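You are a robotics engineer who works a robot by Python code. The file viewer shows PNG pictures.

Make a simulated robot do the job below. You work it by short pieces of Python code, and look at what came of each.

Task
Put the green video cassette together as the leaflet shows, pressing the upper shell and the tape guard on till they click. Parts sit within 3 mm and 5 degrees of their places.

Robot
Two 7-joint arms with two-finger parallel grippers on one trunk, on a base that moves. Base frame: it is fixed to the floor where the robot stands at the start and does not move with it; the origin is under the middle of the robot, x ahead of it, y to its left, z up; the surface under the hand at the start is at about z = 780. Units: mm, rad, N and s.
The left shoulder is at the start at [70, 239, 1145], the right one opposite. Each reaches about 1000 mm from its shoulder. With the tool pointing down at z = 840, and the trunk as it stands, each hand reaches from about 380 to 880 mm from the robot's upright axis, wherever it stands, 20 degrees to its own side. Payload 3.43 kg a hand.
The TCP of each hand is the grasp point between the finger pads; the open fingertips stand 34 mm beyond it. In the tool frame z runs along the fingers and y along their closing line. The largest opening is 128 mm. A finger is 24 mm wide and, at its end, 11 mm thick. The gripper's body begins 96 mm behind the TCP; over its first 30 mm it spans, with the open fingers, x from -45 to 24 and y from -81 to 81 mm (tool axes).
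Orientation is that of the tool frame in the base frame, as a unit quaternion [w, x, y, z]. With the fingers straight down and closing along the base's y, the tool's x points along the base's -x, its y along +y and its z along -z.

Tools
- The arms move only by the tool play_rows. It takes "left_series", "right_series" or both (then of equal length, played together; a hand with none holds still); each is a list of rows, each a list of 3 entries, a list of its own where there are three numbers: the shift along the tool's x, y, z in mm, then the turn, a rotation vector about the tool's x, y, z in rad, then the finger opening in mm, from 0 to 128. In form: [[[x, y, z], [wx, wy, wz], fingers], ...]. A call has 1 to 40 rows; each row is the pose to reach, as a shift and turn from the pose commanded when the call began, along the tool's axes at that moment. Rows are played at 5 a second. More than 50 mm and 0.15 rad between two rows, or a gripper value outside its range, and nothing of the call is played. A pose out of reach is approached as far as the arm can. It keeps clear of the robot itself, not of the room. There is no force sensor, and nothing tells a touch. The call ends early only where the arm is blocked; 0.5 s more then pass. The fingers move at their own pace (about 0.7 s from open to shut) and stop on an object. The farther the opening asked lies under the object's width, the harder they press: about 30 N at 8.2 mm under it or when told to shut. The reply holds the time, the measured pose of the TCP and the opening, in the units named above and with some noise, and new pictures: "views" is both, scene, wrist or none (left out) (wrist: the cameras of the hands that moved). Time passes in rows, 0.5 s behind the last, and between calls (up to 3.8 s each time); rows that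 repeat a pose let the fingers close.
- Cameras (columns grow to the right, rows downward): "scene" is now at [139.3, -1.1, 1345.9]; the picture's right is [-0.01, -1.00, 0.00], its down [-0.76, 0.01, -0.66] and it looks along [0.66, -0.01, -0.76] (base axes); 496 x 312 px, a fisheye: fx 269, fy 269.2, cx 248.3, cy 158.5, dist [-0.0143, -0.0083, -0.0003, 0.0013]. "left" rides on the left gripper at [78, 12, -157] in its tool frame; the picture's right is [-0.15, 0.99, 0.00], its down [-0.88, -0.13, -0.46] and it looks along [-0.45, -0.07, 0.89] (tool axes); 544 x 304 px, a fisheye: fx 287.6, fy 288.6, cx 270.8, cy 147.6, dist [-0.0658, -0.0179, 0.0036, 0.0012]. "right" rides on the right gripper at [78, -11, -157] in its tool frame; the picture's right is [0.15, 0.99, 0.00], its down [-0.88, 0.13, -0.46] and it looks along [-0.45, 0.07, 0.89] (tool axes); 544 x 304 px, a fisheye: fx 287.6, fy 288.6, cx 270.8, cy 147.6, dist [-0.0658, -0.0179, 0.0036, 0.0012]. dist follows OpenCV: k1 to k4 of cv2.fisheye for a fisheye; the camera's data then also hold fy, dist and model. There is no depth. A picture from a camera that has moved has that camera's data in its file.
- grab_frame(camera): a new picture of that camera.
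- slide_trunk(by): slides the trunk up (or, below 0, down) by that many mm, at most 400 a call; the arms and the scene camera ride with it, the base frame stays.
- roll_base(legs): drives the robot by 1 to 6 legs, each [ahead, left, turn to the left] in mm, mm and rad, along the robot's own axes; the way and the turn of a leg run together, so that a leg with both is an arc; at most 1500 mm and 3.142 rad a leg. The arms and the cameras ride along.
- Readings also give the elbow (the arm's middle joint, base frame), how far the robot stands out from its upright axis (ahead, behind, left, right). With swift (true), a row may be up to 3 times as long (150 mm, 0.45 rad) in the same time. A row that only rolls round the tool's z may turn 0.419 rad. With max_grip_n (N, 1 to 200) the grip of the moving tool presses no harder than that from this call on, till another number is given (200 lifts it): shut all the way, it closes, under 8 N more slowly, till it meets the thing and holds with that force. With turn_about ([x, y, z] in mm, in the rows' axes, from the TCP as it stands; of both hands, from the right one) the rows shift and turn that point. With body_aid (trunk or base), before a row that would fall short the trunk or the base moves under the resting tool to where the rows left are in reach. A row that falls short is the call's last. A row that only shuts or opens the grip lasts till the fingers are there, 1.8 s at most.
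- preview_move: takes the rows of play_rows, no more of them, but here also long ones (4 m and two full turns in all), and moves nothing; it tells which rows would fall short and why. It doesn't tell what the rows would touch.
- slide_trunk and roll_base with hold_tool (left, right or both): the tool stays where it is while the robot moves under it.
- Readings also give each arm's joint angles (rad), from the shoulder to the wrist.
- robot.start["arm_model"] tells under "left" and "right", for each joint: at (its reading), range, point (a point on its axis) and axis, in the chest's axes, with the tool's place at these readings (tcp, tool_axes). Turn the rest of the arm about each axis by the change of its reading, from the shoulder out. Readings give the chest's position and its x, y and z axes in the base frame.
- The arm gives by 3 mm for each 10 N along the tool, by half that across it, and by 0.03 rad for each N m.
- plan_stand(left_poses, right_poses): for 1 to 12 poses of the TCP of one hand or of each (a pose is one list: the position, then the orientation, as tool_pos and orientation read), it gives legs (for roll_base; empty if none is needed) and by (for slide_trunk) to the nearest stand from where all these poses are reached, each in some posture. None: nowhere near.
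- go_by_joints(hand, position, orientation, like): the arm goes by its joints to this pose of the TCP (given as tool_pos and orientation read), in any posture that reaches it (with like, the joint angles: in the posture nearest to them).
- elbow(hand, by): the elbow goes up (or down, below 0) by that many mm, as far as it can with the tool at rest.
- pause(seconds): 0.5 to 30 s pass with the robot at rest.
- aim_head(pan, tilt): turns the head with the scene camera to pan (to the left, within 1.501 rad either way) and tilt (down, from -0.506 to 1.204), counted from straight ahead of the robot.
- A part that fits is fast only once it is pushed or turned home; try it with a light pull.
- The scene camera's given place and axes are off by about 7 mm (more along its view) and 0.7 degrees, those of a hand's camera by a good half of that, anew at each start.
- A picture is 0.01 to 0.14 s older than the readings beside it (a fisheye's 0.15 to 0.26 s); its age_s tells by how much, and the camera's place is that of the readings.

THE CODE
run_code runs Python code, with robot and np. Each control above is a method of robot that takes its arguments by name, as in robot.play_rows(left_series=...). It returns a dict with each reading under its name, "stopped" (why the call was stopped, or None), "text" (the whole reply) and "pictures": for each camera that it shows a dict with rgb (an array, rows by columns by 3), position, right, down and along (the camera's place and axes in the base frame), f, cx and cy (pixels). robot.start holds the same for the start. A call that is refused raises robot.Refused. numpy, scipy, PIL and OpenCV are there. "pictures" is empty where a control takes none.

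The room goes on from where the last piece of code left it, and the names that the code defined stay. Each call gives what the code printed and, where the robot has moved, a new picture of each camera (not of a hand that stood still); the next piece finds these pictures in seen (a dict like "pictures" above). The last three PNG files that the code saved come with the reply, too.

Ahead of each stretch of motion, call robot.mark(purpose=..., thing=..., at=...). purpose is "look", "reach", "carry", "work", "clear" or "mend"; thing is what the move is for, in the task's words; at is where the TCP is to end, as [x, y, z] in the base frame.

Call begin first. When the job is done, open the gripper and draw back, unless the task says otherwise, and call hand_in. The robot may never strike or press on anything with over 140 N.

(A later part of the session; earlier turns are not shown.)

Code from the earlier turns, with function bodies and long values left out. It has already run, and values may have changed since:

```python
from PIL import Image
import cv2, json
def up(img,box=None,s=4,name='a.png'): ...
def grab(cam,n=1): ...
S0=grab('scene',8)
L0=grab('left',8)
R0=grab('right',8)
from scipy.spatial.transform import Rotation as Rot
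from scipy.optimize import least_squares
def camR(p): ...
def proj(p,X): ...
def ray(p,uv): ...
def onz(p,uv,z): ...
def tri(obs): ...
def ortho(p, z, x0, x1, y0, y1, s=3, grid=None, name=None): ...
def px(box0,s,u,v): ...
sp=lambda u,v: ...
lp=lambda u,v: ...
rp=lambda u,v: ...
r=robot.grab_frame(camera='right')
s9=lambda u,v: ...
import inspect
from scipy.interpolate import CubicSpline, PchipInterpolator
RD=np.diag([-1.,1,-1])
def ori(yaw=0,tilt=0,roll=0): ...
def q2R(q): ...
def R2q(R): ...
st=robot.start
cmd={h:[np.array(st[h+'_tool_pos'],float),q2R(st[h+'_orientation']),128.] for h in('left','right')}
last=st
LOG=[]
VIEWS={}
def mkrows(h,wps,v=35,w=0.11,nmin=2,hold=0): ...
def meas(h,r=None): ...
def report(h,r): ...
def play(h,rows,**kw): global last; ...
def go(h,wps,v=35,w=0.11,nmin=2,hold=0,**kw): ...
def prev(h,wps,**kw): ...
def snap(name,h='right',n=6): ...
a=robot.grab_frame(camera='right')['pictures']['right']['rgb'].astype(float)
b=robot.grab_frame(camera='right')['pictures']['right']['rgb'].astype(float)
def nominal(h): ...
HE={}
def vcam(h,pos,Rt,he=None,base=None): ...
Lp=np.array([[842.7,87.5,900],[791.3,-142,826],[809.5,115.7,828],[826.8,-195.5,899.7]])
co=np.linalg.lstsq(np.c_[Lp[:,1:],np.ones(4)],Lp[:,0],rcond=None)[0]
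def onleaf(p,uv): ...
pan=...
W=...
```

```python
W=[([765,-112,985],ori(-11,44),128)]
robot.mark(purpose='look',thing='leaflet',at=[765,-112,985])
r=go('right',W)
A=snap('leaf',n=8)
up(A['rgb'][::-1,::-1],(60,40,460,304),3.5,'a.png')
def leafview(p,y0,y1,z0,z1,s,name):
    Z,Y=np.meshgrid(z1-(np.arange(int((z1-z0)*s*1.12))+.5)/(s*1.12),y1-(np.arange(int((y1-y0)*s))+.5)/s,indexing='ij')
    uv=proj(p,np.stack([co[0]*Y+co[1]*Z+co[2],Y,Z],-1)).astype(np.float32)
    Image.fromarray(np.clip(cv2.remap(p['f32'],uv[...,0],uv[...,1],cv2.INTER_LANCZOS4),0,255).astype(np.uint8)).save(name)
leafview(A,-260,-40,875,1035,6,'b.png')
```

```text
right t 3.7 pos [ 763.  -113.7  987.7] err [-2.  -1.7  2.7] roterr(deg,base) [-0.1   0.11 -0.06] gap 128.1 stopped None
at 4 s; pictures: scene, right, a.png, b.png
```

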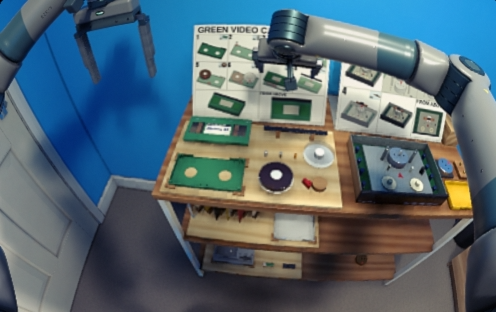

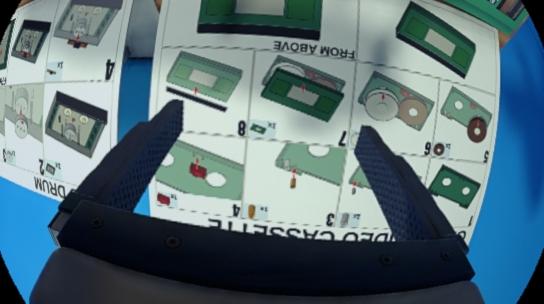

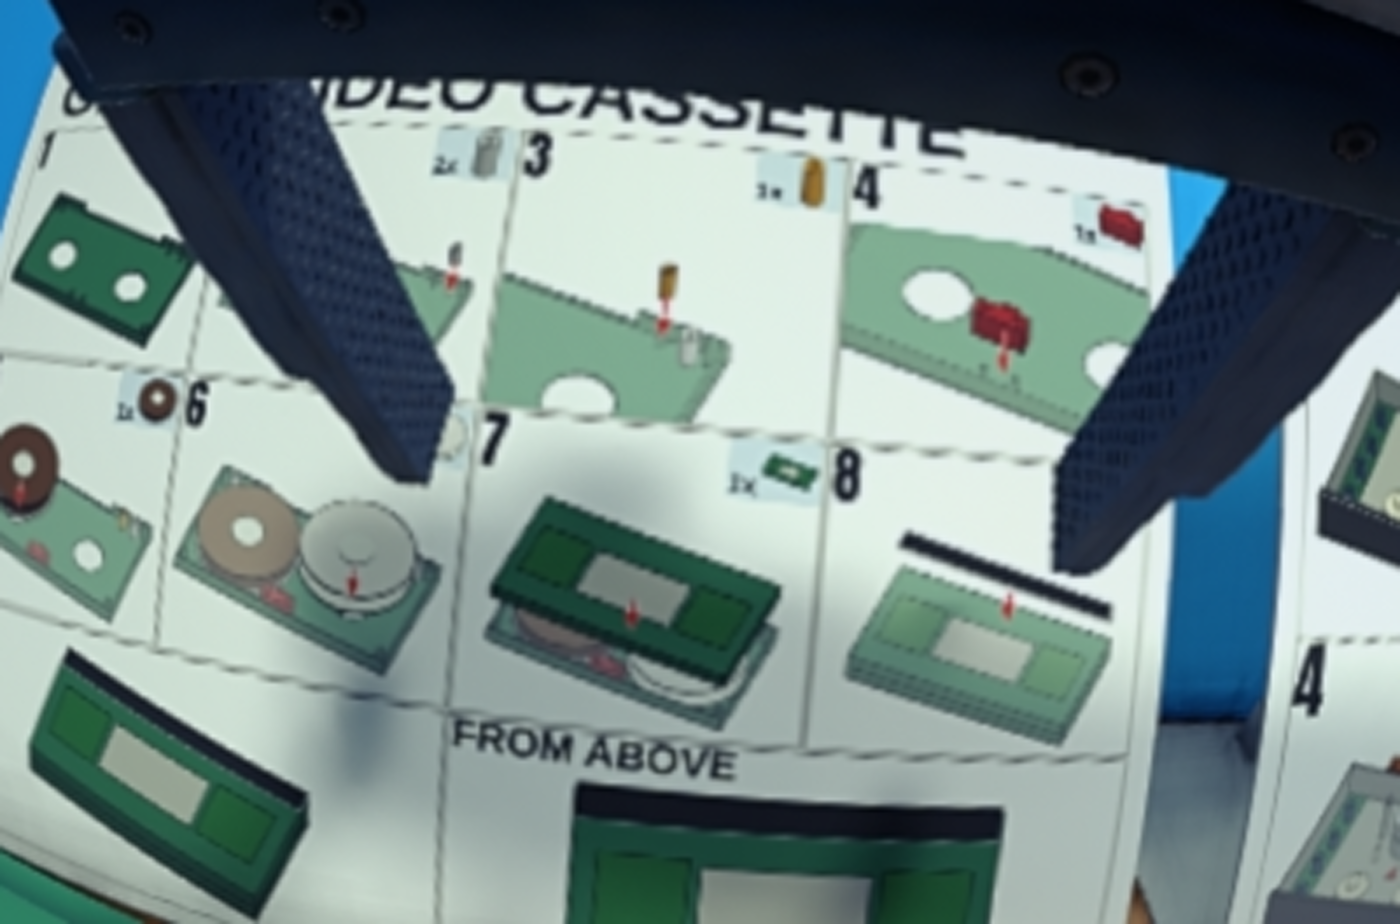

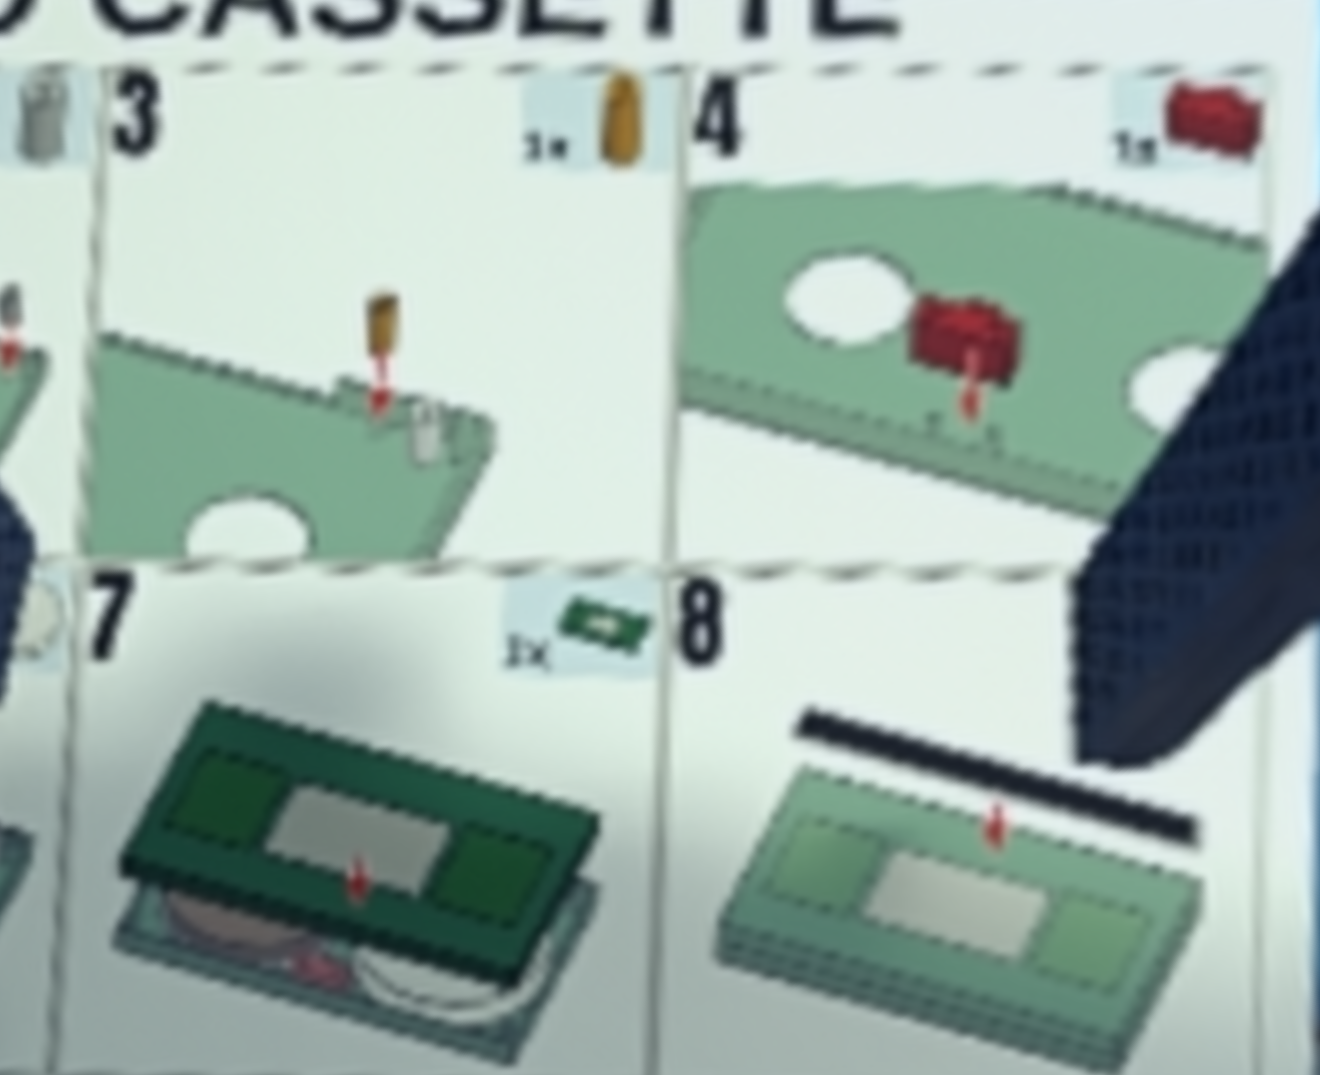

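```python
np.set_printoptions(suppress=True,precision=4,linewidth=160)
print(r['text'])
for p in (A,seen['right'],R0):
    print(p['position'],p['right'],p['down'],p['along'],p['age_s'])
Rc=HE['right'][1]
for p in (A,seen['right'],R0):
    Rt=camR(p).T@Rc
    print(p['position']-Rt@np.array([78,-11.5,-157]),Rot.from_matrix(Rt@ori(-11,44).T).as_rotvec())
print(cmd['right'][0])
S1=snap('S1','scene',8)
up(S1['rgb'],(150,100,350,215),7,'a.png')
```

```text
time_s: 3.7
left_tool_pos: [621.1, 258.4, 1097.9]
left_orientation: [-0.001, 0.0, 1.0, 0.0]
left_finger_gap: 127.7
left_joint angles: [1.662, 0.691, -1.183, 1.62, -1.473, 2.009, -2.176]
left_elbow: [420.0, 490.1, 1190.0]
right_tool_pos: [763.0, -113.7, 987.7]
right_orientation: [0.372, 0.089, 0.923, -0.037]
right_finger_gap: 128.1
right_joint angles: [1.59, 0.45, -1.56, 1.731, -2.318, 1.517, -1.653]
right_elbow: [472.6, -393.5, 1154.8]
right joints allow a turn about the tool's z of: [5.236, -1.745]
trunk travel left (down, up): [-625.0, 315.0]
robot x, y, heading: [-1.3, -0.7, 0.005]
stands out: [808.0, 299.0, 574.0, 461.0]
chest position: [5.2, -0.4, 1146.2]
chest axes: [[1.0, 0.0, -0.0047], [0.0, 1.0, -0.0005], [0.0047, 0.0005, 1.0]]
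head pan, tilt: [-0.014, 0.852]
[ 599.1  -95.  1049.2] [ 0.0856  0.9908 -0.1043] [0.3398 0.0694 0.938 ] [ 0.9366 -0.1158 -0.3307] 0.241
[ 599.1  -95.  1049.2] [ 0.0856  0.9908 -0.1043] [0.3398 0.0694 0.938 ] [ 0.9366 -0.1158 -0.3307] 0.241
[ 402. -220. 1223.] [-0.1444  0.9895 -0.0003] [0.8807 0.1286 0.4558] [ 0.451   0.0655 -0.8901] 0.218
[ 763.1143 -114.9353  989.4745] [-0.0017  0.0061  0.0024]
[ 763.1143 -114.9353  989.4745] [-0.0017  0.0061  0.0024]
[ 479.6859 -208.1859 1065.8676] [0.0758 0.7674 0.1832]
[ 765. -112.  985.]
at 4 s; pictures: a.png
```

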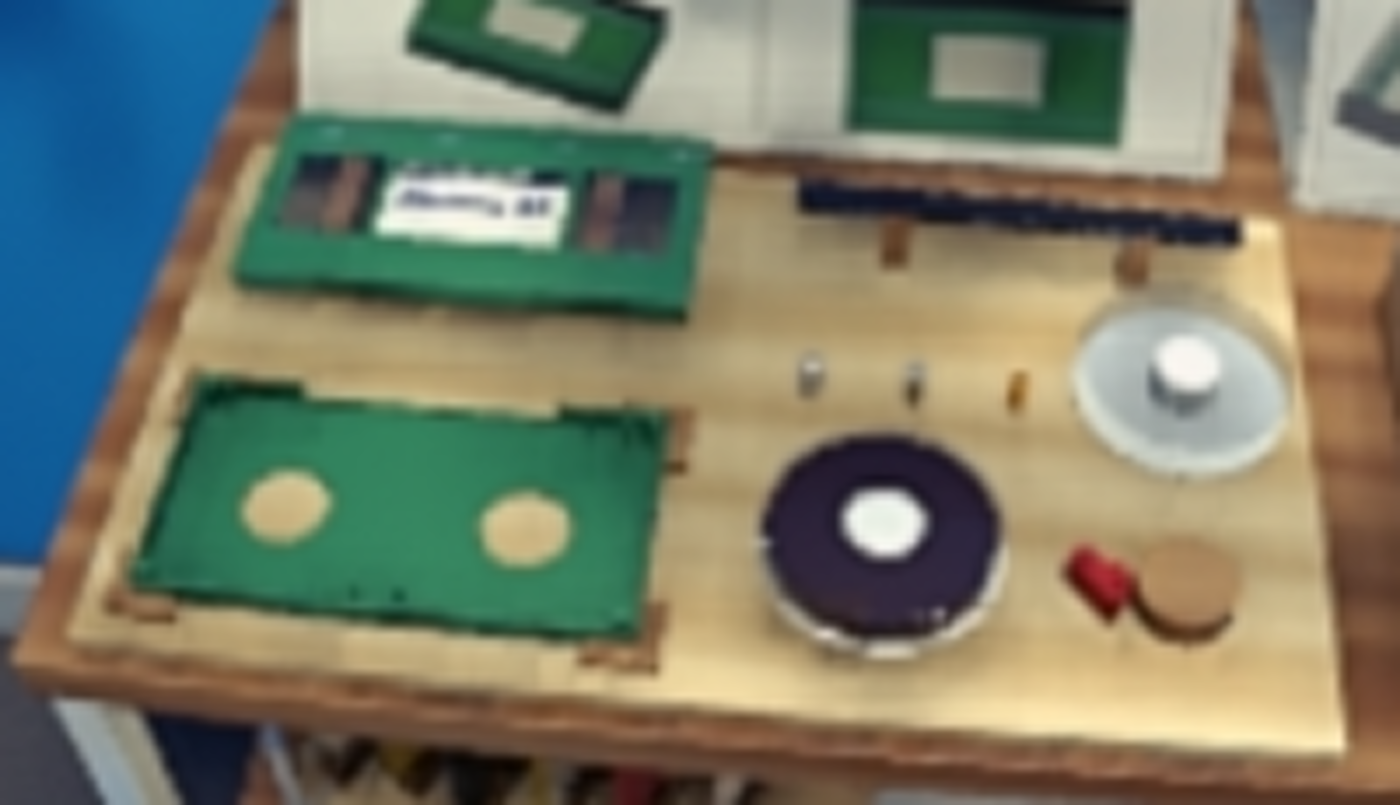

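```python
def shift(a,b,box):
    g=lambda p:p['f32'][box[1]:box[3],box[0]:box[2]].mean(2).astype(np.float32)
    w=np.eye(2,3,dtype=np.float32)
    cc,w=cv2.findTransformECC(g(a),g(b),w,cv2.MOTION_TRANSLATION,(3,100,1e-6),None,3); return w[:,2],cc
for i in range(3):
    last=robot.pause(seconds=0.5)
    B=snap('leaf%d'%i,n=4)
    Rt=camR(B).T@Rc
    print(last['time_s'],last['right_tool_pos'],last['right_orientation'],B['position'],B['along'],B['age_s'],shift(A,B,(200,20,340,200)),last['right_joint angles'],last['left_tool_pos'])
```

```text
4.2 [763.0, -113.8, 987.9] [0.372, 0.089, 0.923, -0.037] [ 599.1  -95.1 1049.4] [ 0.9365 -0.1159 -0.3308] 0.217 (array([ 0.7088, -0.2415], dtype=float32), 0.9966134982260704) [1.59, 0.45, -1.56, 1.731, -2.318, 1.517, -1.653] [621.1, 258.4, 1097.9]
4.7 [763.0, -113.8, 987.9] [0.372, 0.089, 0.923, -0.037] [ 599.1  -95.1 1049.4] [ 0.9365 -0.116  -0.3308] 0.225 (array([ 0.8329, -0.3439], dtype=float32), 0.9957599646593416) [1.59, 0.45, -1.56, 1.731, -2.318, 1.517, -1.653] [621.1, 258.4, 1097.9]
5.2 [763.0, -113.8, 987.9] [0.372, 0.089, 0.923, -0.037] [ 599.1  -95.1 1049.4] [ 0.9365 -0.116  -0.3308] 0.234 (array([ 0.8066, -0.333 ], dtype=float32), 0.9959744824194987) [1.59, 0.45, -1.56, 1.731, -2.318, 1.517, -1.653] [621.1, 258.4, 1097.9]
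at 5 s; pictures: scene
```

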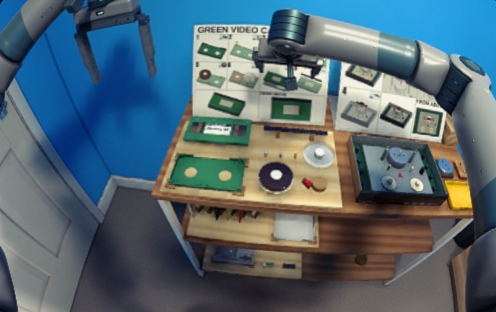

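```python
TN=np.array([78,-11.5,-157.])
def camtcp(p):
    Rt=camR(p).T@Rc; return p['position']-Rt@TN,Rt
def look(name,h='right',n=8):
    global last
    last=robot.pause(seconds=0.5)
    p=snap(name,h,n); p['read']={k:v for k,v in last.items() if k!='pictures'}
    if h=='right':
        t,Rt=camtcp(p); print(name,'camTCP',t.round(2),'read',p['tcp'],'cmd',cmd[h][0].round(2),'rot vs cmd',np.degrees(Rot.from_matrix(Rt@cmd[h][1].T).as_rotvec()).round(2),'gap',p['gap'])
    return p
def resync(h):
    cmd[h][0],cmd[h][1]=meas(h)
resync('right')
robot.mark(purpose='reach',thing='first steel guide roller',at=[632,-55,835])
r=go('right',[([668,-62,930],ori(-7,8),40)])
V1=look('v1')
up(V1['f32'].astype(np.uint8)[::-1,::-1],None,2.6,'a.png')
```

```text
right t 7.3 pos [669.3 -61.  927.7] err [ 1.3  1.  -2.3] roterr(deg,base) [-0.23 -0.49 -0.03] gap 40.1 stopped None
v1 camTCP [668.15 -60.98 929.39] read [669.2 -61.  927.6] cmd [668. -62. 930.] rot vs cmd [-0.05 -0.24  0.11] gap 40.1
at 8 s; pictures: scene, right, a.png
```

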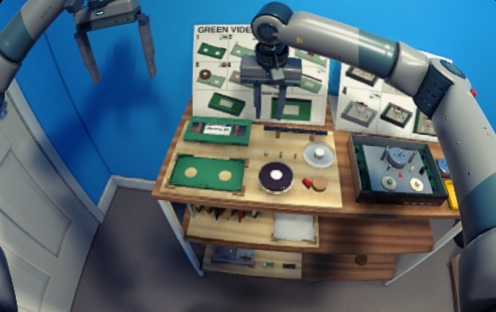

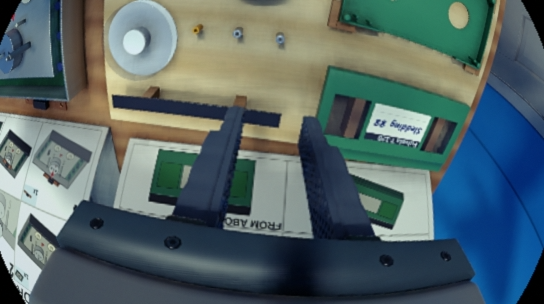

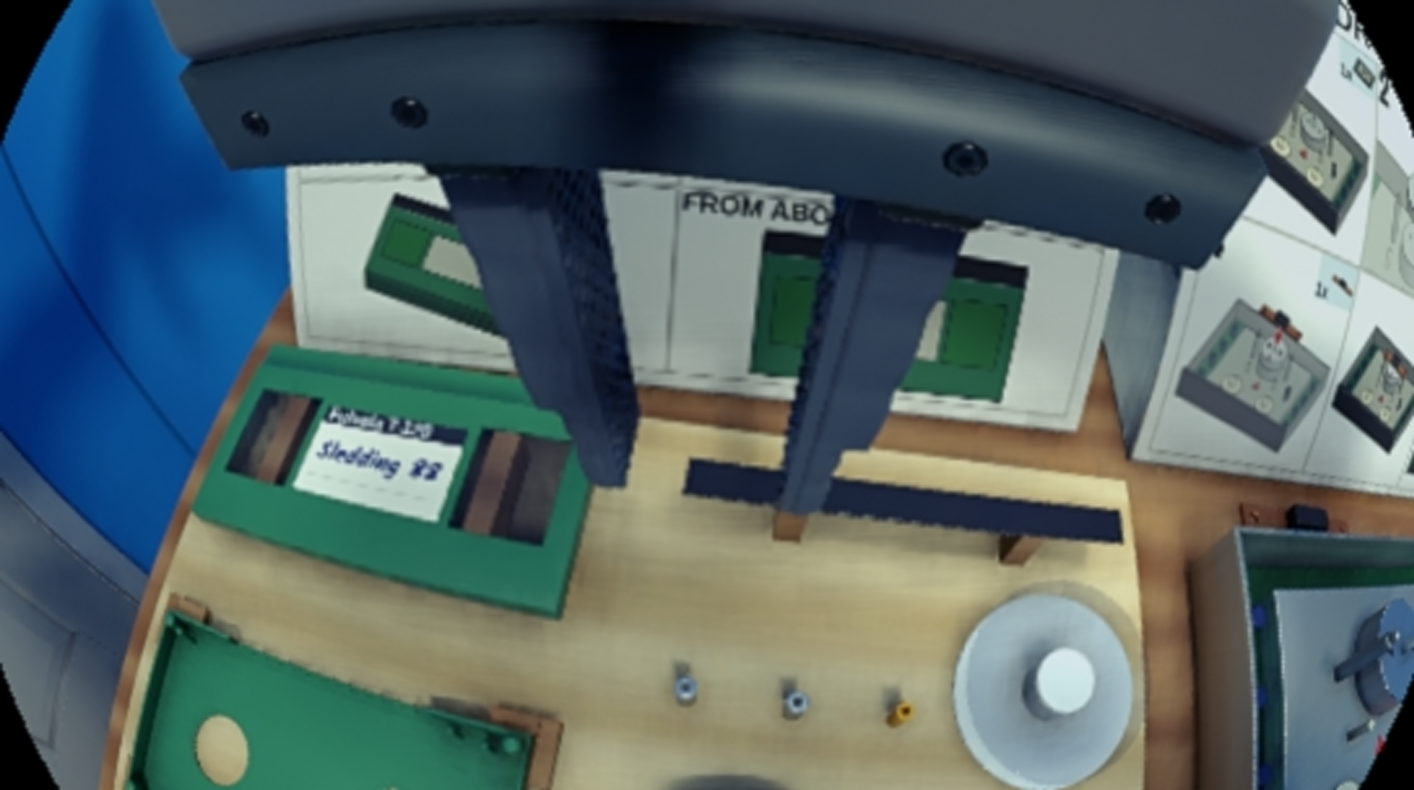

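```python
def crop(p,box,s,name=None,gain=1.0,gamma=1.0,interp=cv2.INTER_CUBIC,ticks=10,marks=None):
    im=p['f32'][box[1]:box[3],box[0]:box[2]]
    im=cv2.resize(np.ascontiguousarray(im),None,fx=s,fy=s,interpolation=interp)
    im=(255*np.clip(im*gain/255,0,1)**gamma).astype(np.uint8)
    if ticks:
        for u in range(-(-box[0]//ticks)*ticks,box[2],ticks):
            c=int((u-box[0]+.5)*s); cv2.line(im,(c,0),(c,8),(255,255,0),1); cv2.putText(im,str(u),(c-12,20),0,.4,(255,255,0),1)
        for v in range(-(-box[1]//ticks)*ticks,box[3],ticks):
            c=int((v-box[1]+.5)*s); cv2.line(im,(0,c),(8,c),(255,255,0),1); cv2.putText(im,str(v),(10,c+4),0,.4,(255,255,0),1)
    if marks is not None:
        for m in marks:
            m=np.asarray(m,float)
            if m.ndim==1: cv2.drawMarker(im,(int((m[0]-box[0]+.5)*s),int((m[1]-box[1]+.5)*s)),(255,0,255),cv2.MARKER_CROSS,9,1)
            else: cv2.polylines(im,[np.round(((m-box[:2]+.5)*s-.5)*16).astype(np.int32)],False,(255,0,255),1,cv2.LINE_AA,4)
    if name: Image.fromarray(im).save(name)
    return im
crop(V1,(320,0,400,50),16,'a.png',gain=1.5)
crop(V1,(185,15,295,60),12,'b.png')
crop(V1,(430,0,510,85),12,'c.png',gain=1.5);
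```

```text
at 8 s; pictures: a.png, b.png, c.png
```

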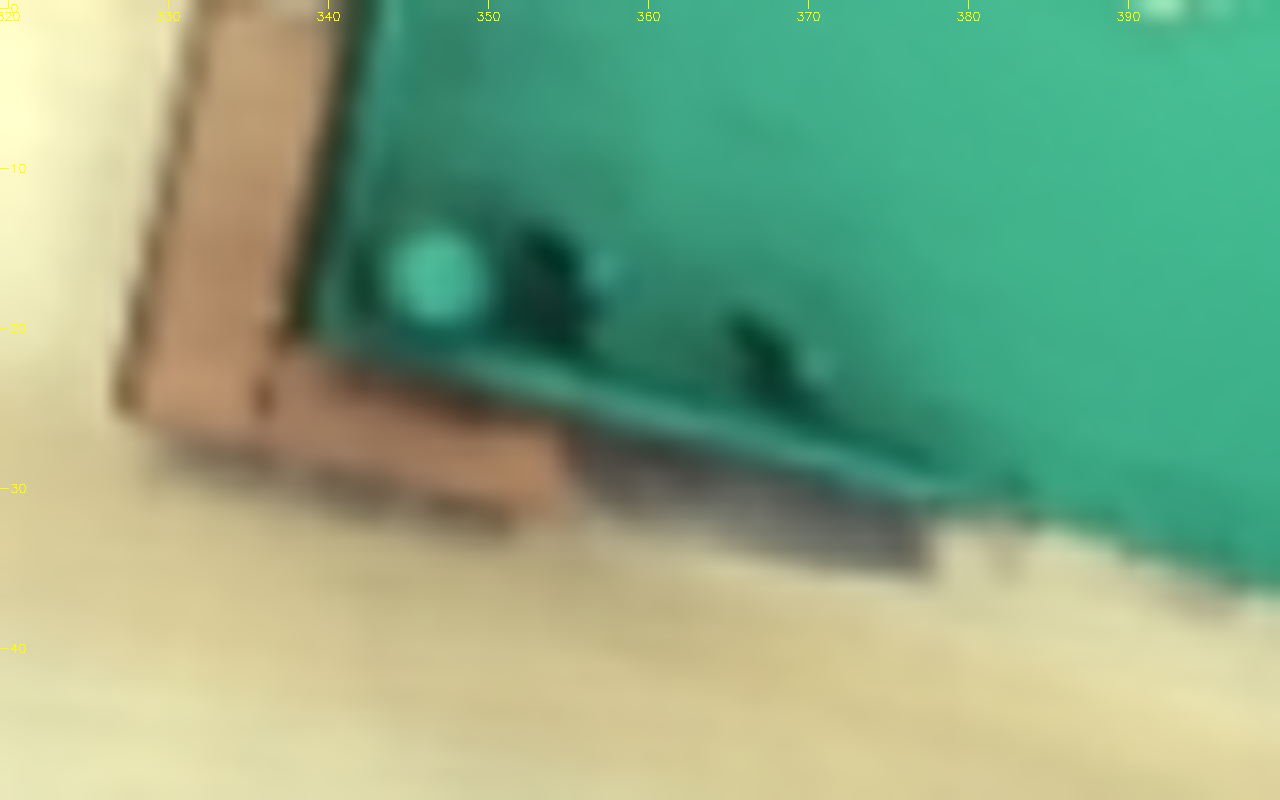

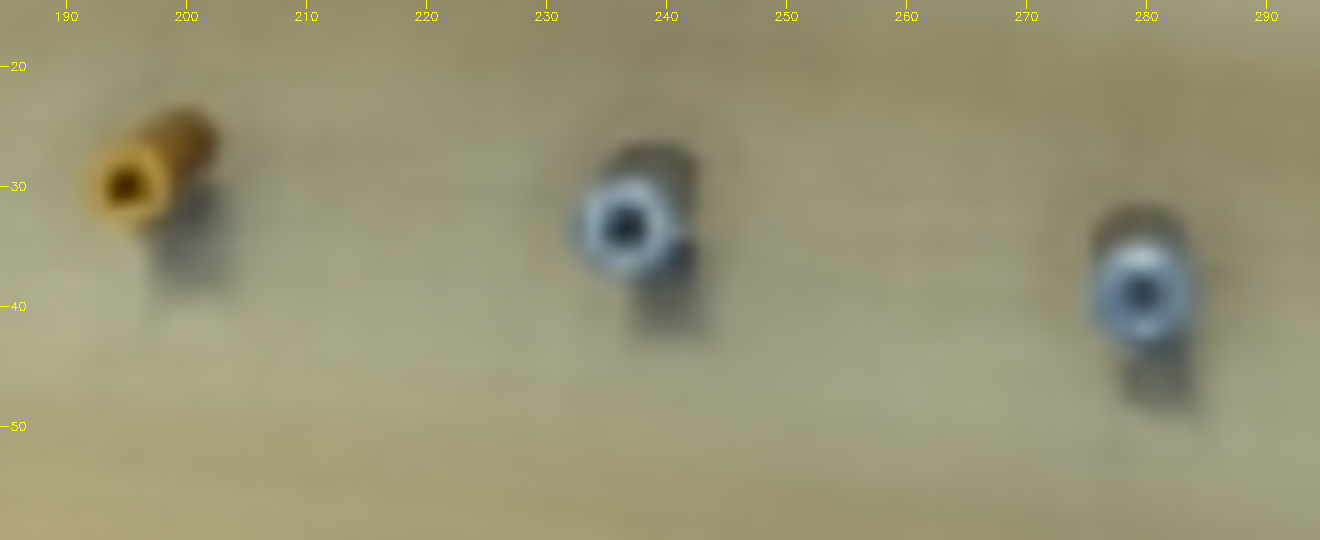

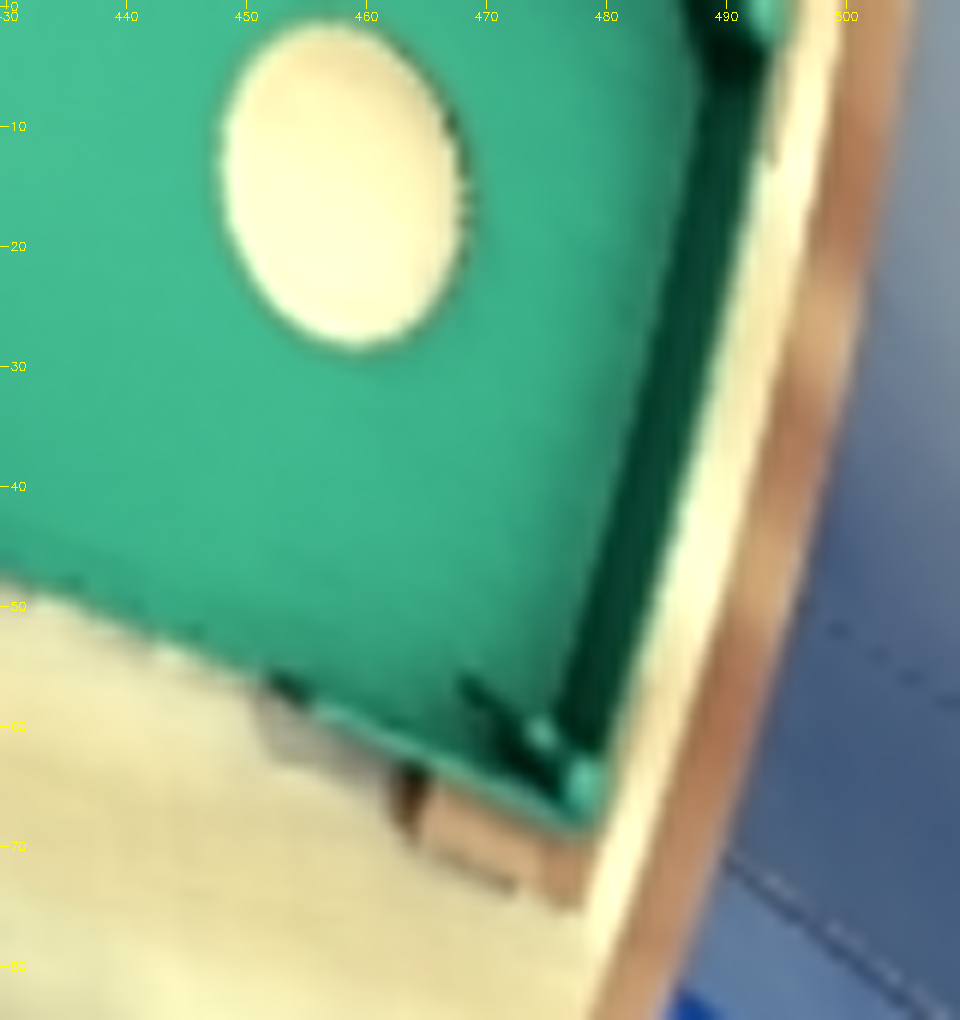

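```python
crop(R0,(290,145,360,180),18,'a.png')
c16=lambda u,v:px((320,0),16,u,v)
obs={'r1':[(V1,np.array([279.7,38.8])),rp(627,648)],'r2':[(V1,np.array([236.7,33.4])),rp(522,620)],'r3':[(V1,np.array([195,29.9])),rp(411,595)],'holeL':[(V1,px((430,0),12,343,184)),rp(1105,556)],'hubE':[(V1,np.array([133.5,42])),rp(204,585)]}
for k,o in obs.items(): print(k,tri(o))
for k,uv in dict(postR=c16(437,275),pinR=c16(603,268),pinB=c16(817,368),pinL=px((430,0),12,541,733),postL=px((430,0),12,581,785)).items(): print(k,onz(V1,uv,804))
for k,uv in dict(pinR=c16(545,245),pinB=c16(745,330),pinL=px((430,0),12,467,687)).items(): print(k,onz(V1,uv,793))
```

```text
r1 (array([631.0092, -57.569 , 814.0329]), [array([-0.7,  0.8]), array([ 0.4, -0.4])])
r2 (array([626.1973, -97.0021, 812.7429]), [array([-0.4,  0.5]), array([ 0.2, -0.2])])
r3 (array([ 620.9297, -136.5207,  814.5551]), [array([-0.4,  0.6]), array([ 0.3, -0.3])])
holeL (array([574.6772, 139.2304, 801.5845]), [array([-0.1, -0. ]), array([0., 0.])])
hubE (array([ 626.8282, -204.1373,  815.2346]), [array([-0.2,  0.3]), array([ 0.1, -0.2])])
postR [604.9488   6.1891 804.    ]
pinR [603.0778  16.4967 804.    ]
pinB [607.4735  30.872  804.    ]
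pinL [623.3534 177.0424 804.    ]
postL [627.5419 184.8082 804.    ]
pinR [603.5203  15.7102 793.    ]
pinB [607.2786  29.4583 793.    ]
pinL [623.0959 174.0882 793.    ]
at 8 s; pictures: a.png
```

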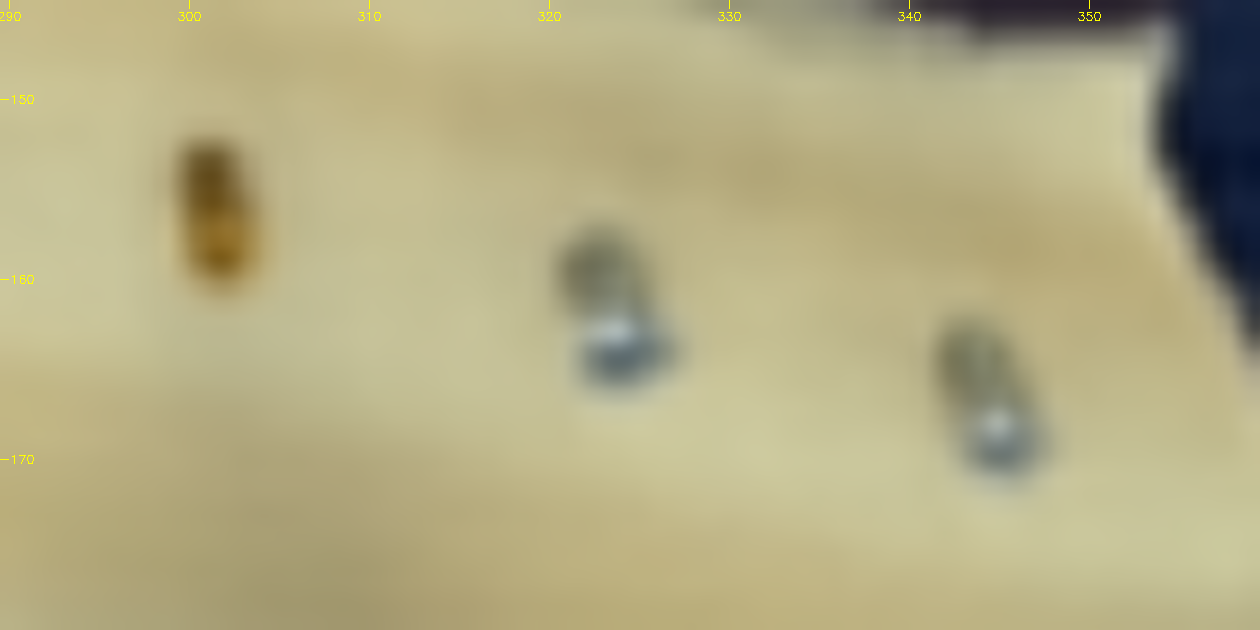

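```python
def fingermarks(p,gap,he=None):
    c=vcam('right',np.zeros(3),np.eye(3),he or (TN,Rc)); out=[]
    for sg in(-1,1):
        y0=sg*gap/2;y1=sg*(gap/2+11)
        out.append(proj(c,np.array([[12,y0,10],[12,y0,34],[-12,y0,34],[-12,y0,10]])))
        out.append(proj(c,np.array([[12,y0,34],[12,y1,34],[12,y1,10]])))
    return out
A=VIEWS['leaf2']
a=crop(A,(150,85,205,145),12,gain=2,gamma=.8,marks=fingermarks(A,128.1)); b=crop(A,(340,110,395,170),12,gain=2,gamma=.8,marks=fingermarks(A,128.1))
Image.fromarray(np.hstack([a,b])).save('a.png')
a=crop(V1,(205,90,260,150),12,gain=2,gamma=.8,marks=fingermarks(A,40.1)); b=crop(V1,(285,100,340,160),12,gain=2,gamma=.8,marks=fingermarks(A,40.1))
Image.fromarray(np.hstack([a,b])).save('b.png')
a=crop(R0,(150,85,205,145),12,gain=2,gamma=.8); b=crop(R0,(340,110,395,170),12,gain=2,gamma=.8)
Image.fromarray(np.hstack([a,b])).save('c.png')
```

```text
at 8 s; pictures: a.png, b.png, c.png
```

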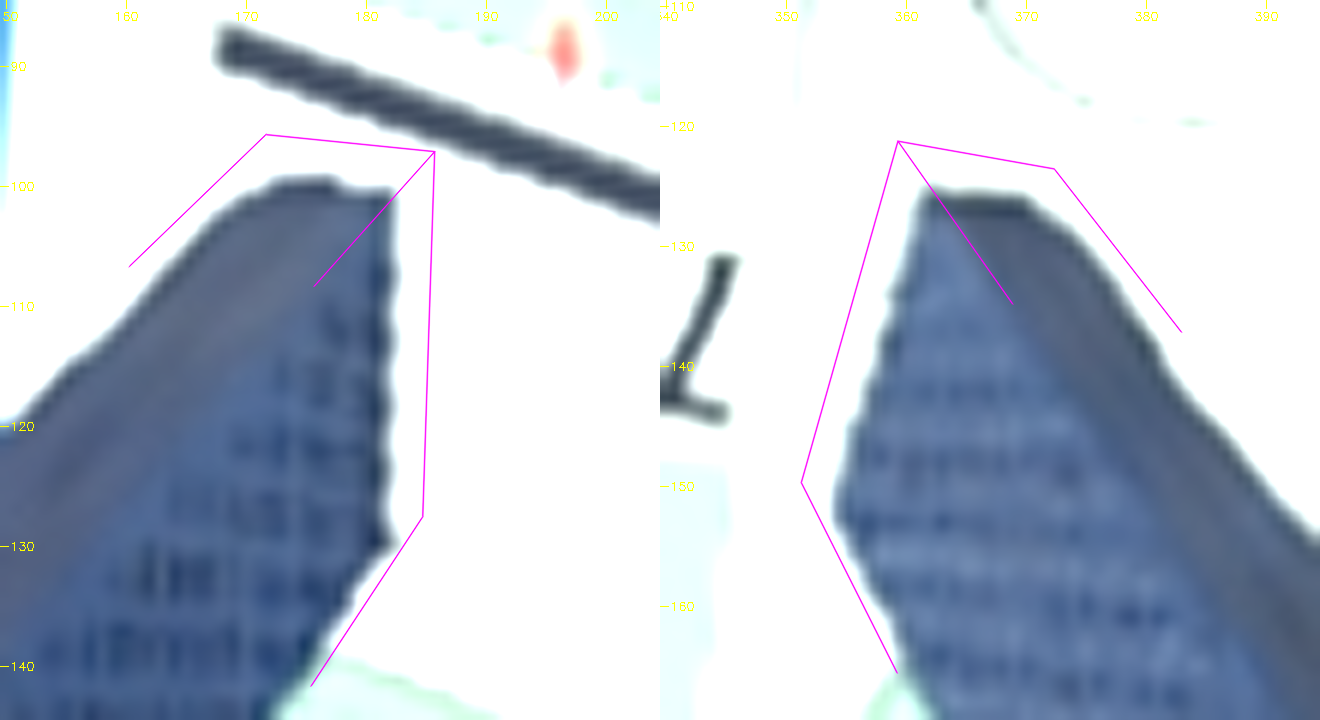

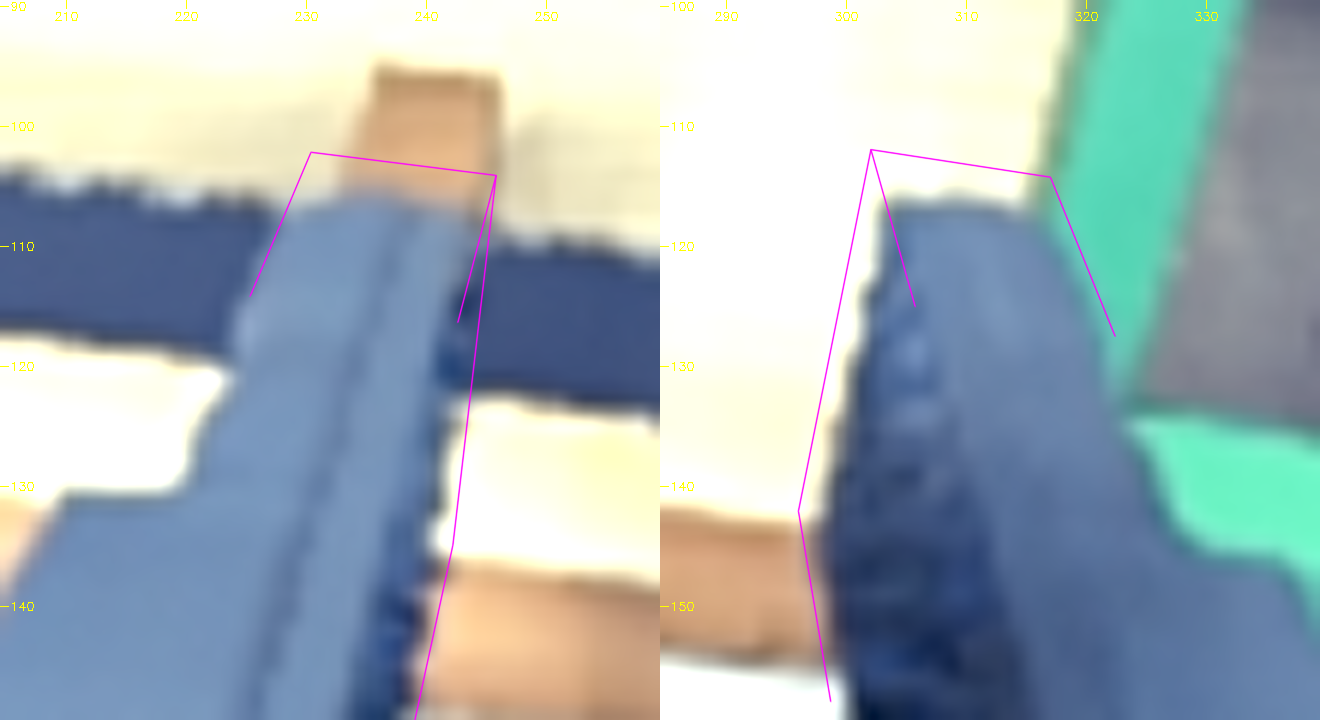

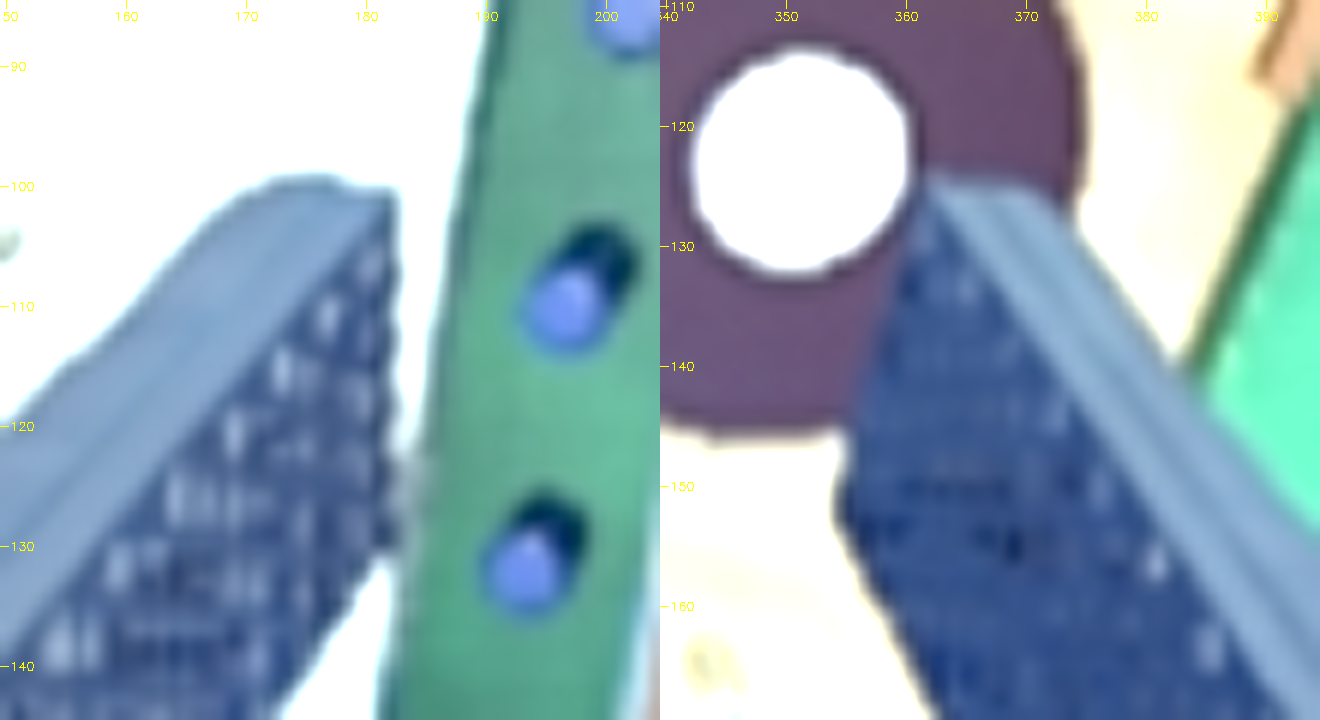

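```python
FO=[(128.1,-1,1,(182.2,100.2)),(128.1,-1,-1,(181.9,130.3)),(128.1,1,1,(361.5,124.7)),(128.1,1,-1,(354.2,151.8)),
    (40.1,-1,1,(244,107.4)),(40.1,-1,-1,(240.7,137)),(40.1,1,1,(303.2,115.8)),(40.1,1,-1,(297.9,144))]
def he_of(x): return TN+x[:3],Rc@Rot.from_rotvec(x[3:6]).as_matrix().T
def cal(p,x=None,d=None):
    x=XH if x is None else x
    if 'nom' not in p: p['nom']=camtcp(p)
    t,Rt=p['nom']
    if d is not None: t=t+d[:3]; Rt=Rot.from_rotvec(d[3:]).as_matrix()@Rt
    return vcam('right',t,Rt,he_of(x),base=p)
OB={'r1':[('v1',(279.7,38.8)),('r0',(344.9,168.9))],'r2':[('v1',(236.7,33.4)),('r0',(324.1,163.7))],'r3':[('v1',(195,29.9)),('r0',(301.8,158.4))],
    'holeL':[('v1',px((430,0),12,343,184)),('r0',rp(1105,556)[1])],'hubE':[('v1',(133.5,42)),('r0',rp(204,585)[1])]}
VIEWS['r0']=R0
def bundle(OB,spos=0.4,srot=0.0015,verbose=True,sig=0.3):
    names=list(OB); vs=sorted({v for k in OB for v,_ in OB[k]})
    X0=np.array([tri([(cal(VIEWS[v],np.zeros(6)),np.array(uv,float)) for v,uv in OB[k]])[0] for k in names])
    def res(x):
        out=[x[:3]/3,x[3:6]/0.005,[x[6]/1.5,x[7]/0.7]]
        c=vcam('right',np.zeros(3),np.eye(3),he_of(x))
        for g,sy,sx,uv in FO: out.append((proj(c,[sx*(12+x[7]),sy*(g+x[6])/2,34])-uv)/0.4)
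        D=x[8:8+6*len(vs)].reshape(-1,6); out+= [D[:,:3].ravel()/spos,D[:,3:].ravel()/srot]
        cs={v:cal(VIEWS[v],x,D[i]) for i,v in enumerate(vs)}
        Xs=x[8+6*len(vs):].reshape(-1,3)
        for k,X in zip(names,Xs):
            for v,uv in OB[k]: out.append((proj(cs[v],X)-uv)/sig)
        return np.concatenate(out)
    s=least_squares(res,np.r_[np.zeros(8+6*len(vs)),X0.ravel()],x_scale='jac',loss='soft_l1')
    x=s.x; D=dict(zip(vs,x[8:8+6*len(vs)].reshape(-1,6))); Xs=dict(zip(names,x[8+6*len(vs):].reshape(-1,3)))
    if verbose:
        sd=np.sqrt(np.diag(np.linalg.inv(s.jac.T@s.jac)))
        print('he',x[:3].round(2),np.degrees(x[3:6]).round(2),'gapoff,w',x[6:8].round(2),'sd',sd[:3].round(2),np.degrees(sd[3:6]).round(2),'cost',round(s.cost,1))
        for v in vs: print(' ',v,D[v][:3].round(2),np.degrees(D[v][3:]).round(2))
        for k in names: print(' ',k,Xs[k].round(2),[(v,(proj(cal(VIEWS[v],x,D[v]),Xs[k])-uv).round(1).tolist()) for v,uv in OB[k]])
    return x[:6],D,Xs
XH,DV,PT=bundle(OB)
```

```text
he [-0.6  -0.32  5.31] [-0.18  0.15  0.12] gapoff,w [ 1.26 -0.76] sd [0.71 0.75 1.09] [0.2  0.2  0.12] cost 5.9
  r0 [-0.07  0.06 -0.01] [0.   0.01 0.03]
  v1 [ 0.07 -0.06  0.01] [ 0.01 -0.01 -0.01]
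  r1 [631.72 -56.65 806.43] [('v1', [-0.1, 0.1]), ('r0', [0.2, -0.2])]
  r2 [626.56 -96.36 807.  ] [('v1', [0.0, -0.0]), ('r0', [-0.0, 0.0])]
  r3 [ 621.26 -136.06  807.92] [('v1', [-0.0, 0.0]), ('r0', [0.0, -0.0])]
  holeL [575.88 142.39 793.76] [('v1', [0.0, -0.0]), ('r0', [-0.1, -0.0])]
  hubE [ 627.08 -203.73  808.98] [('v1', [0.0, -0.1]), ('r0', [-0.1, 0.1])]
at 8 s; pictures: none, as the robot has not moved
```

```python
def sync(name_or_view,h='right'):
    p=VIEWS[name_or_view] if isinstance(name_or_view,str) else name_or_view
    cmd[h][0],cmd[h][1]=[a.copy() for a in camtcp(p)]
sync('v1')
r=go('right',[([636,-57,872],ori(-7,1),24),([631.7,-56.6,851],ori(-7,0),20)],v=25)
V2=look('v2')
up(V2['f32'].astype(np.uint8)[::-1,::-1],None,2.6,'a.png')
c=cal(V2)
crop(V2,(140,65,310,135),8,'b.png',marks=[proj(c,PT[k]) for k in('r1','r2','r3')])
crop(V2,(330,55,410,115),16,'c.png',gain=1.5);
```

```text
right t 9.6 pos [631.9 -56.7 849. ] err [ 0.2 -0.1 -2. ] roterr(deg,base) [-0.24 -0.1   0.  ] gap 19.6 stopped None
v2 camTCP [631.67 -57.41 848.92] read [632.  -56.7 849.1] cmd [631.7 -56.6 851. ] rot vs cmd [-0.06  0.13  0.04] gap 19.6
at 10 s; pictures: scene, right, a.png, b.png, c.png
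```

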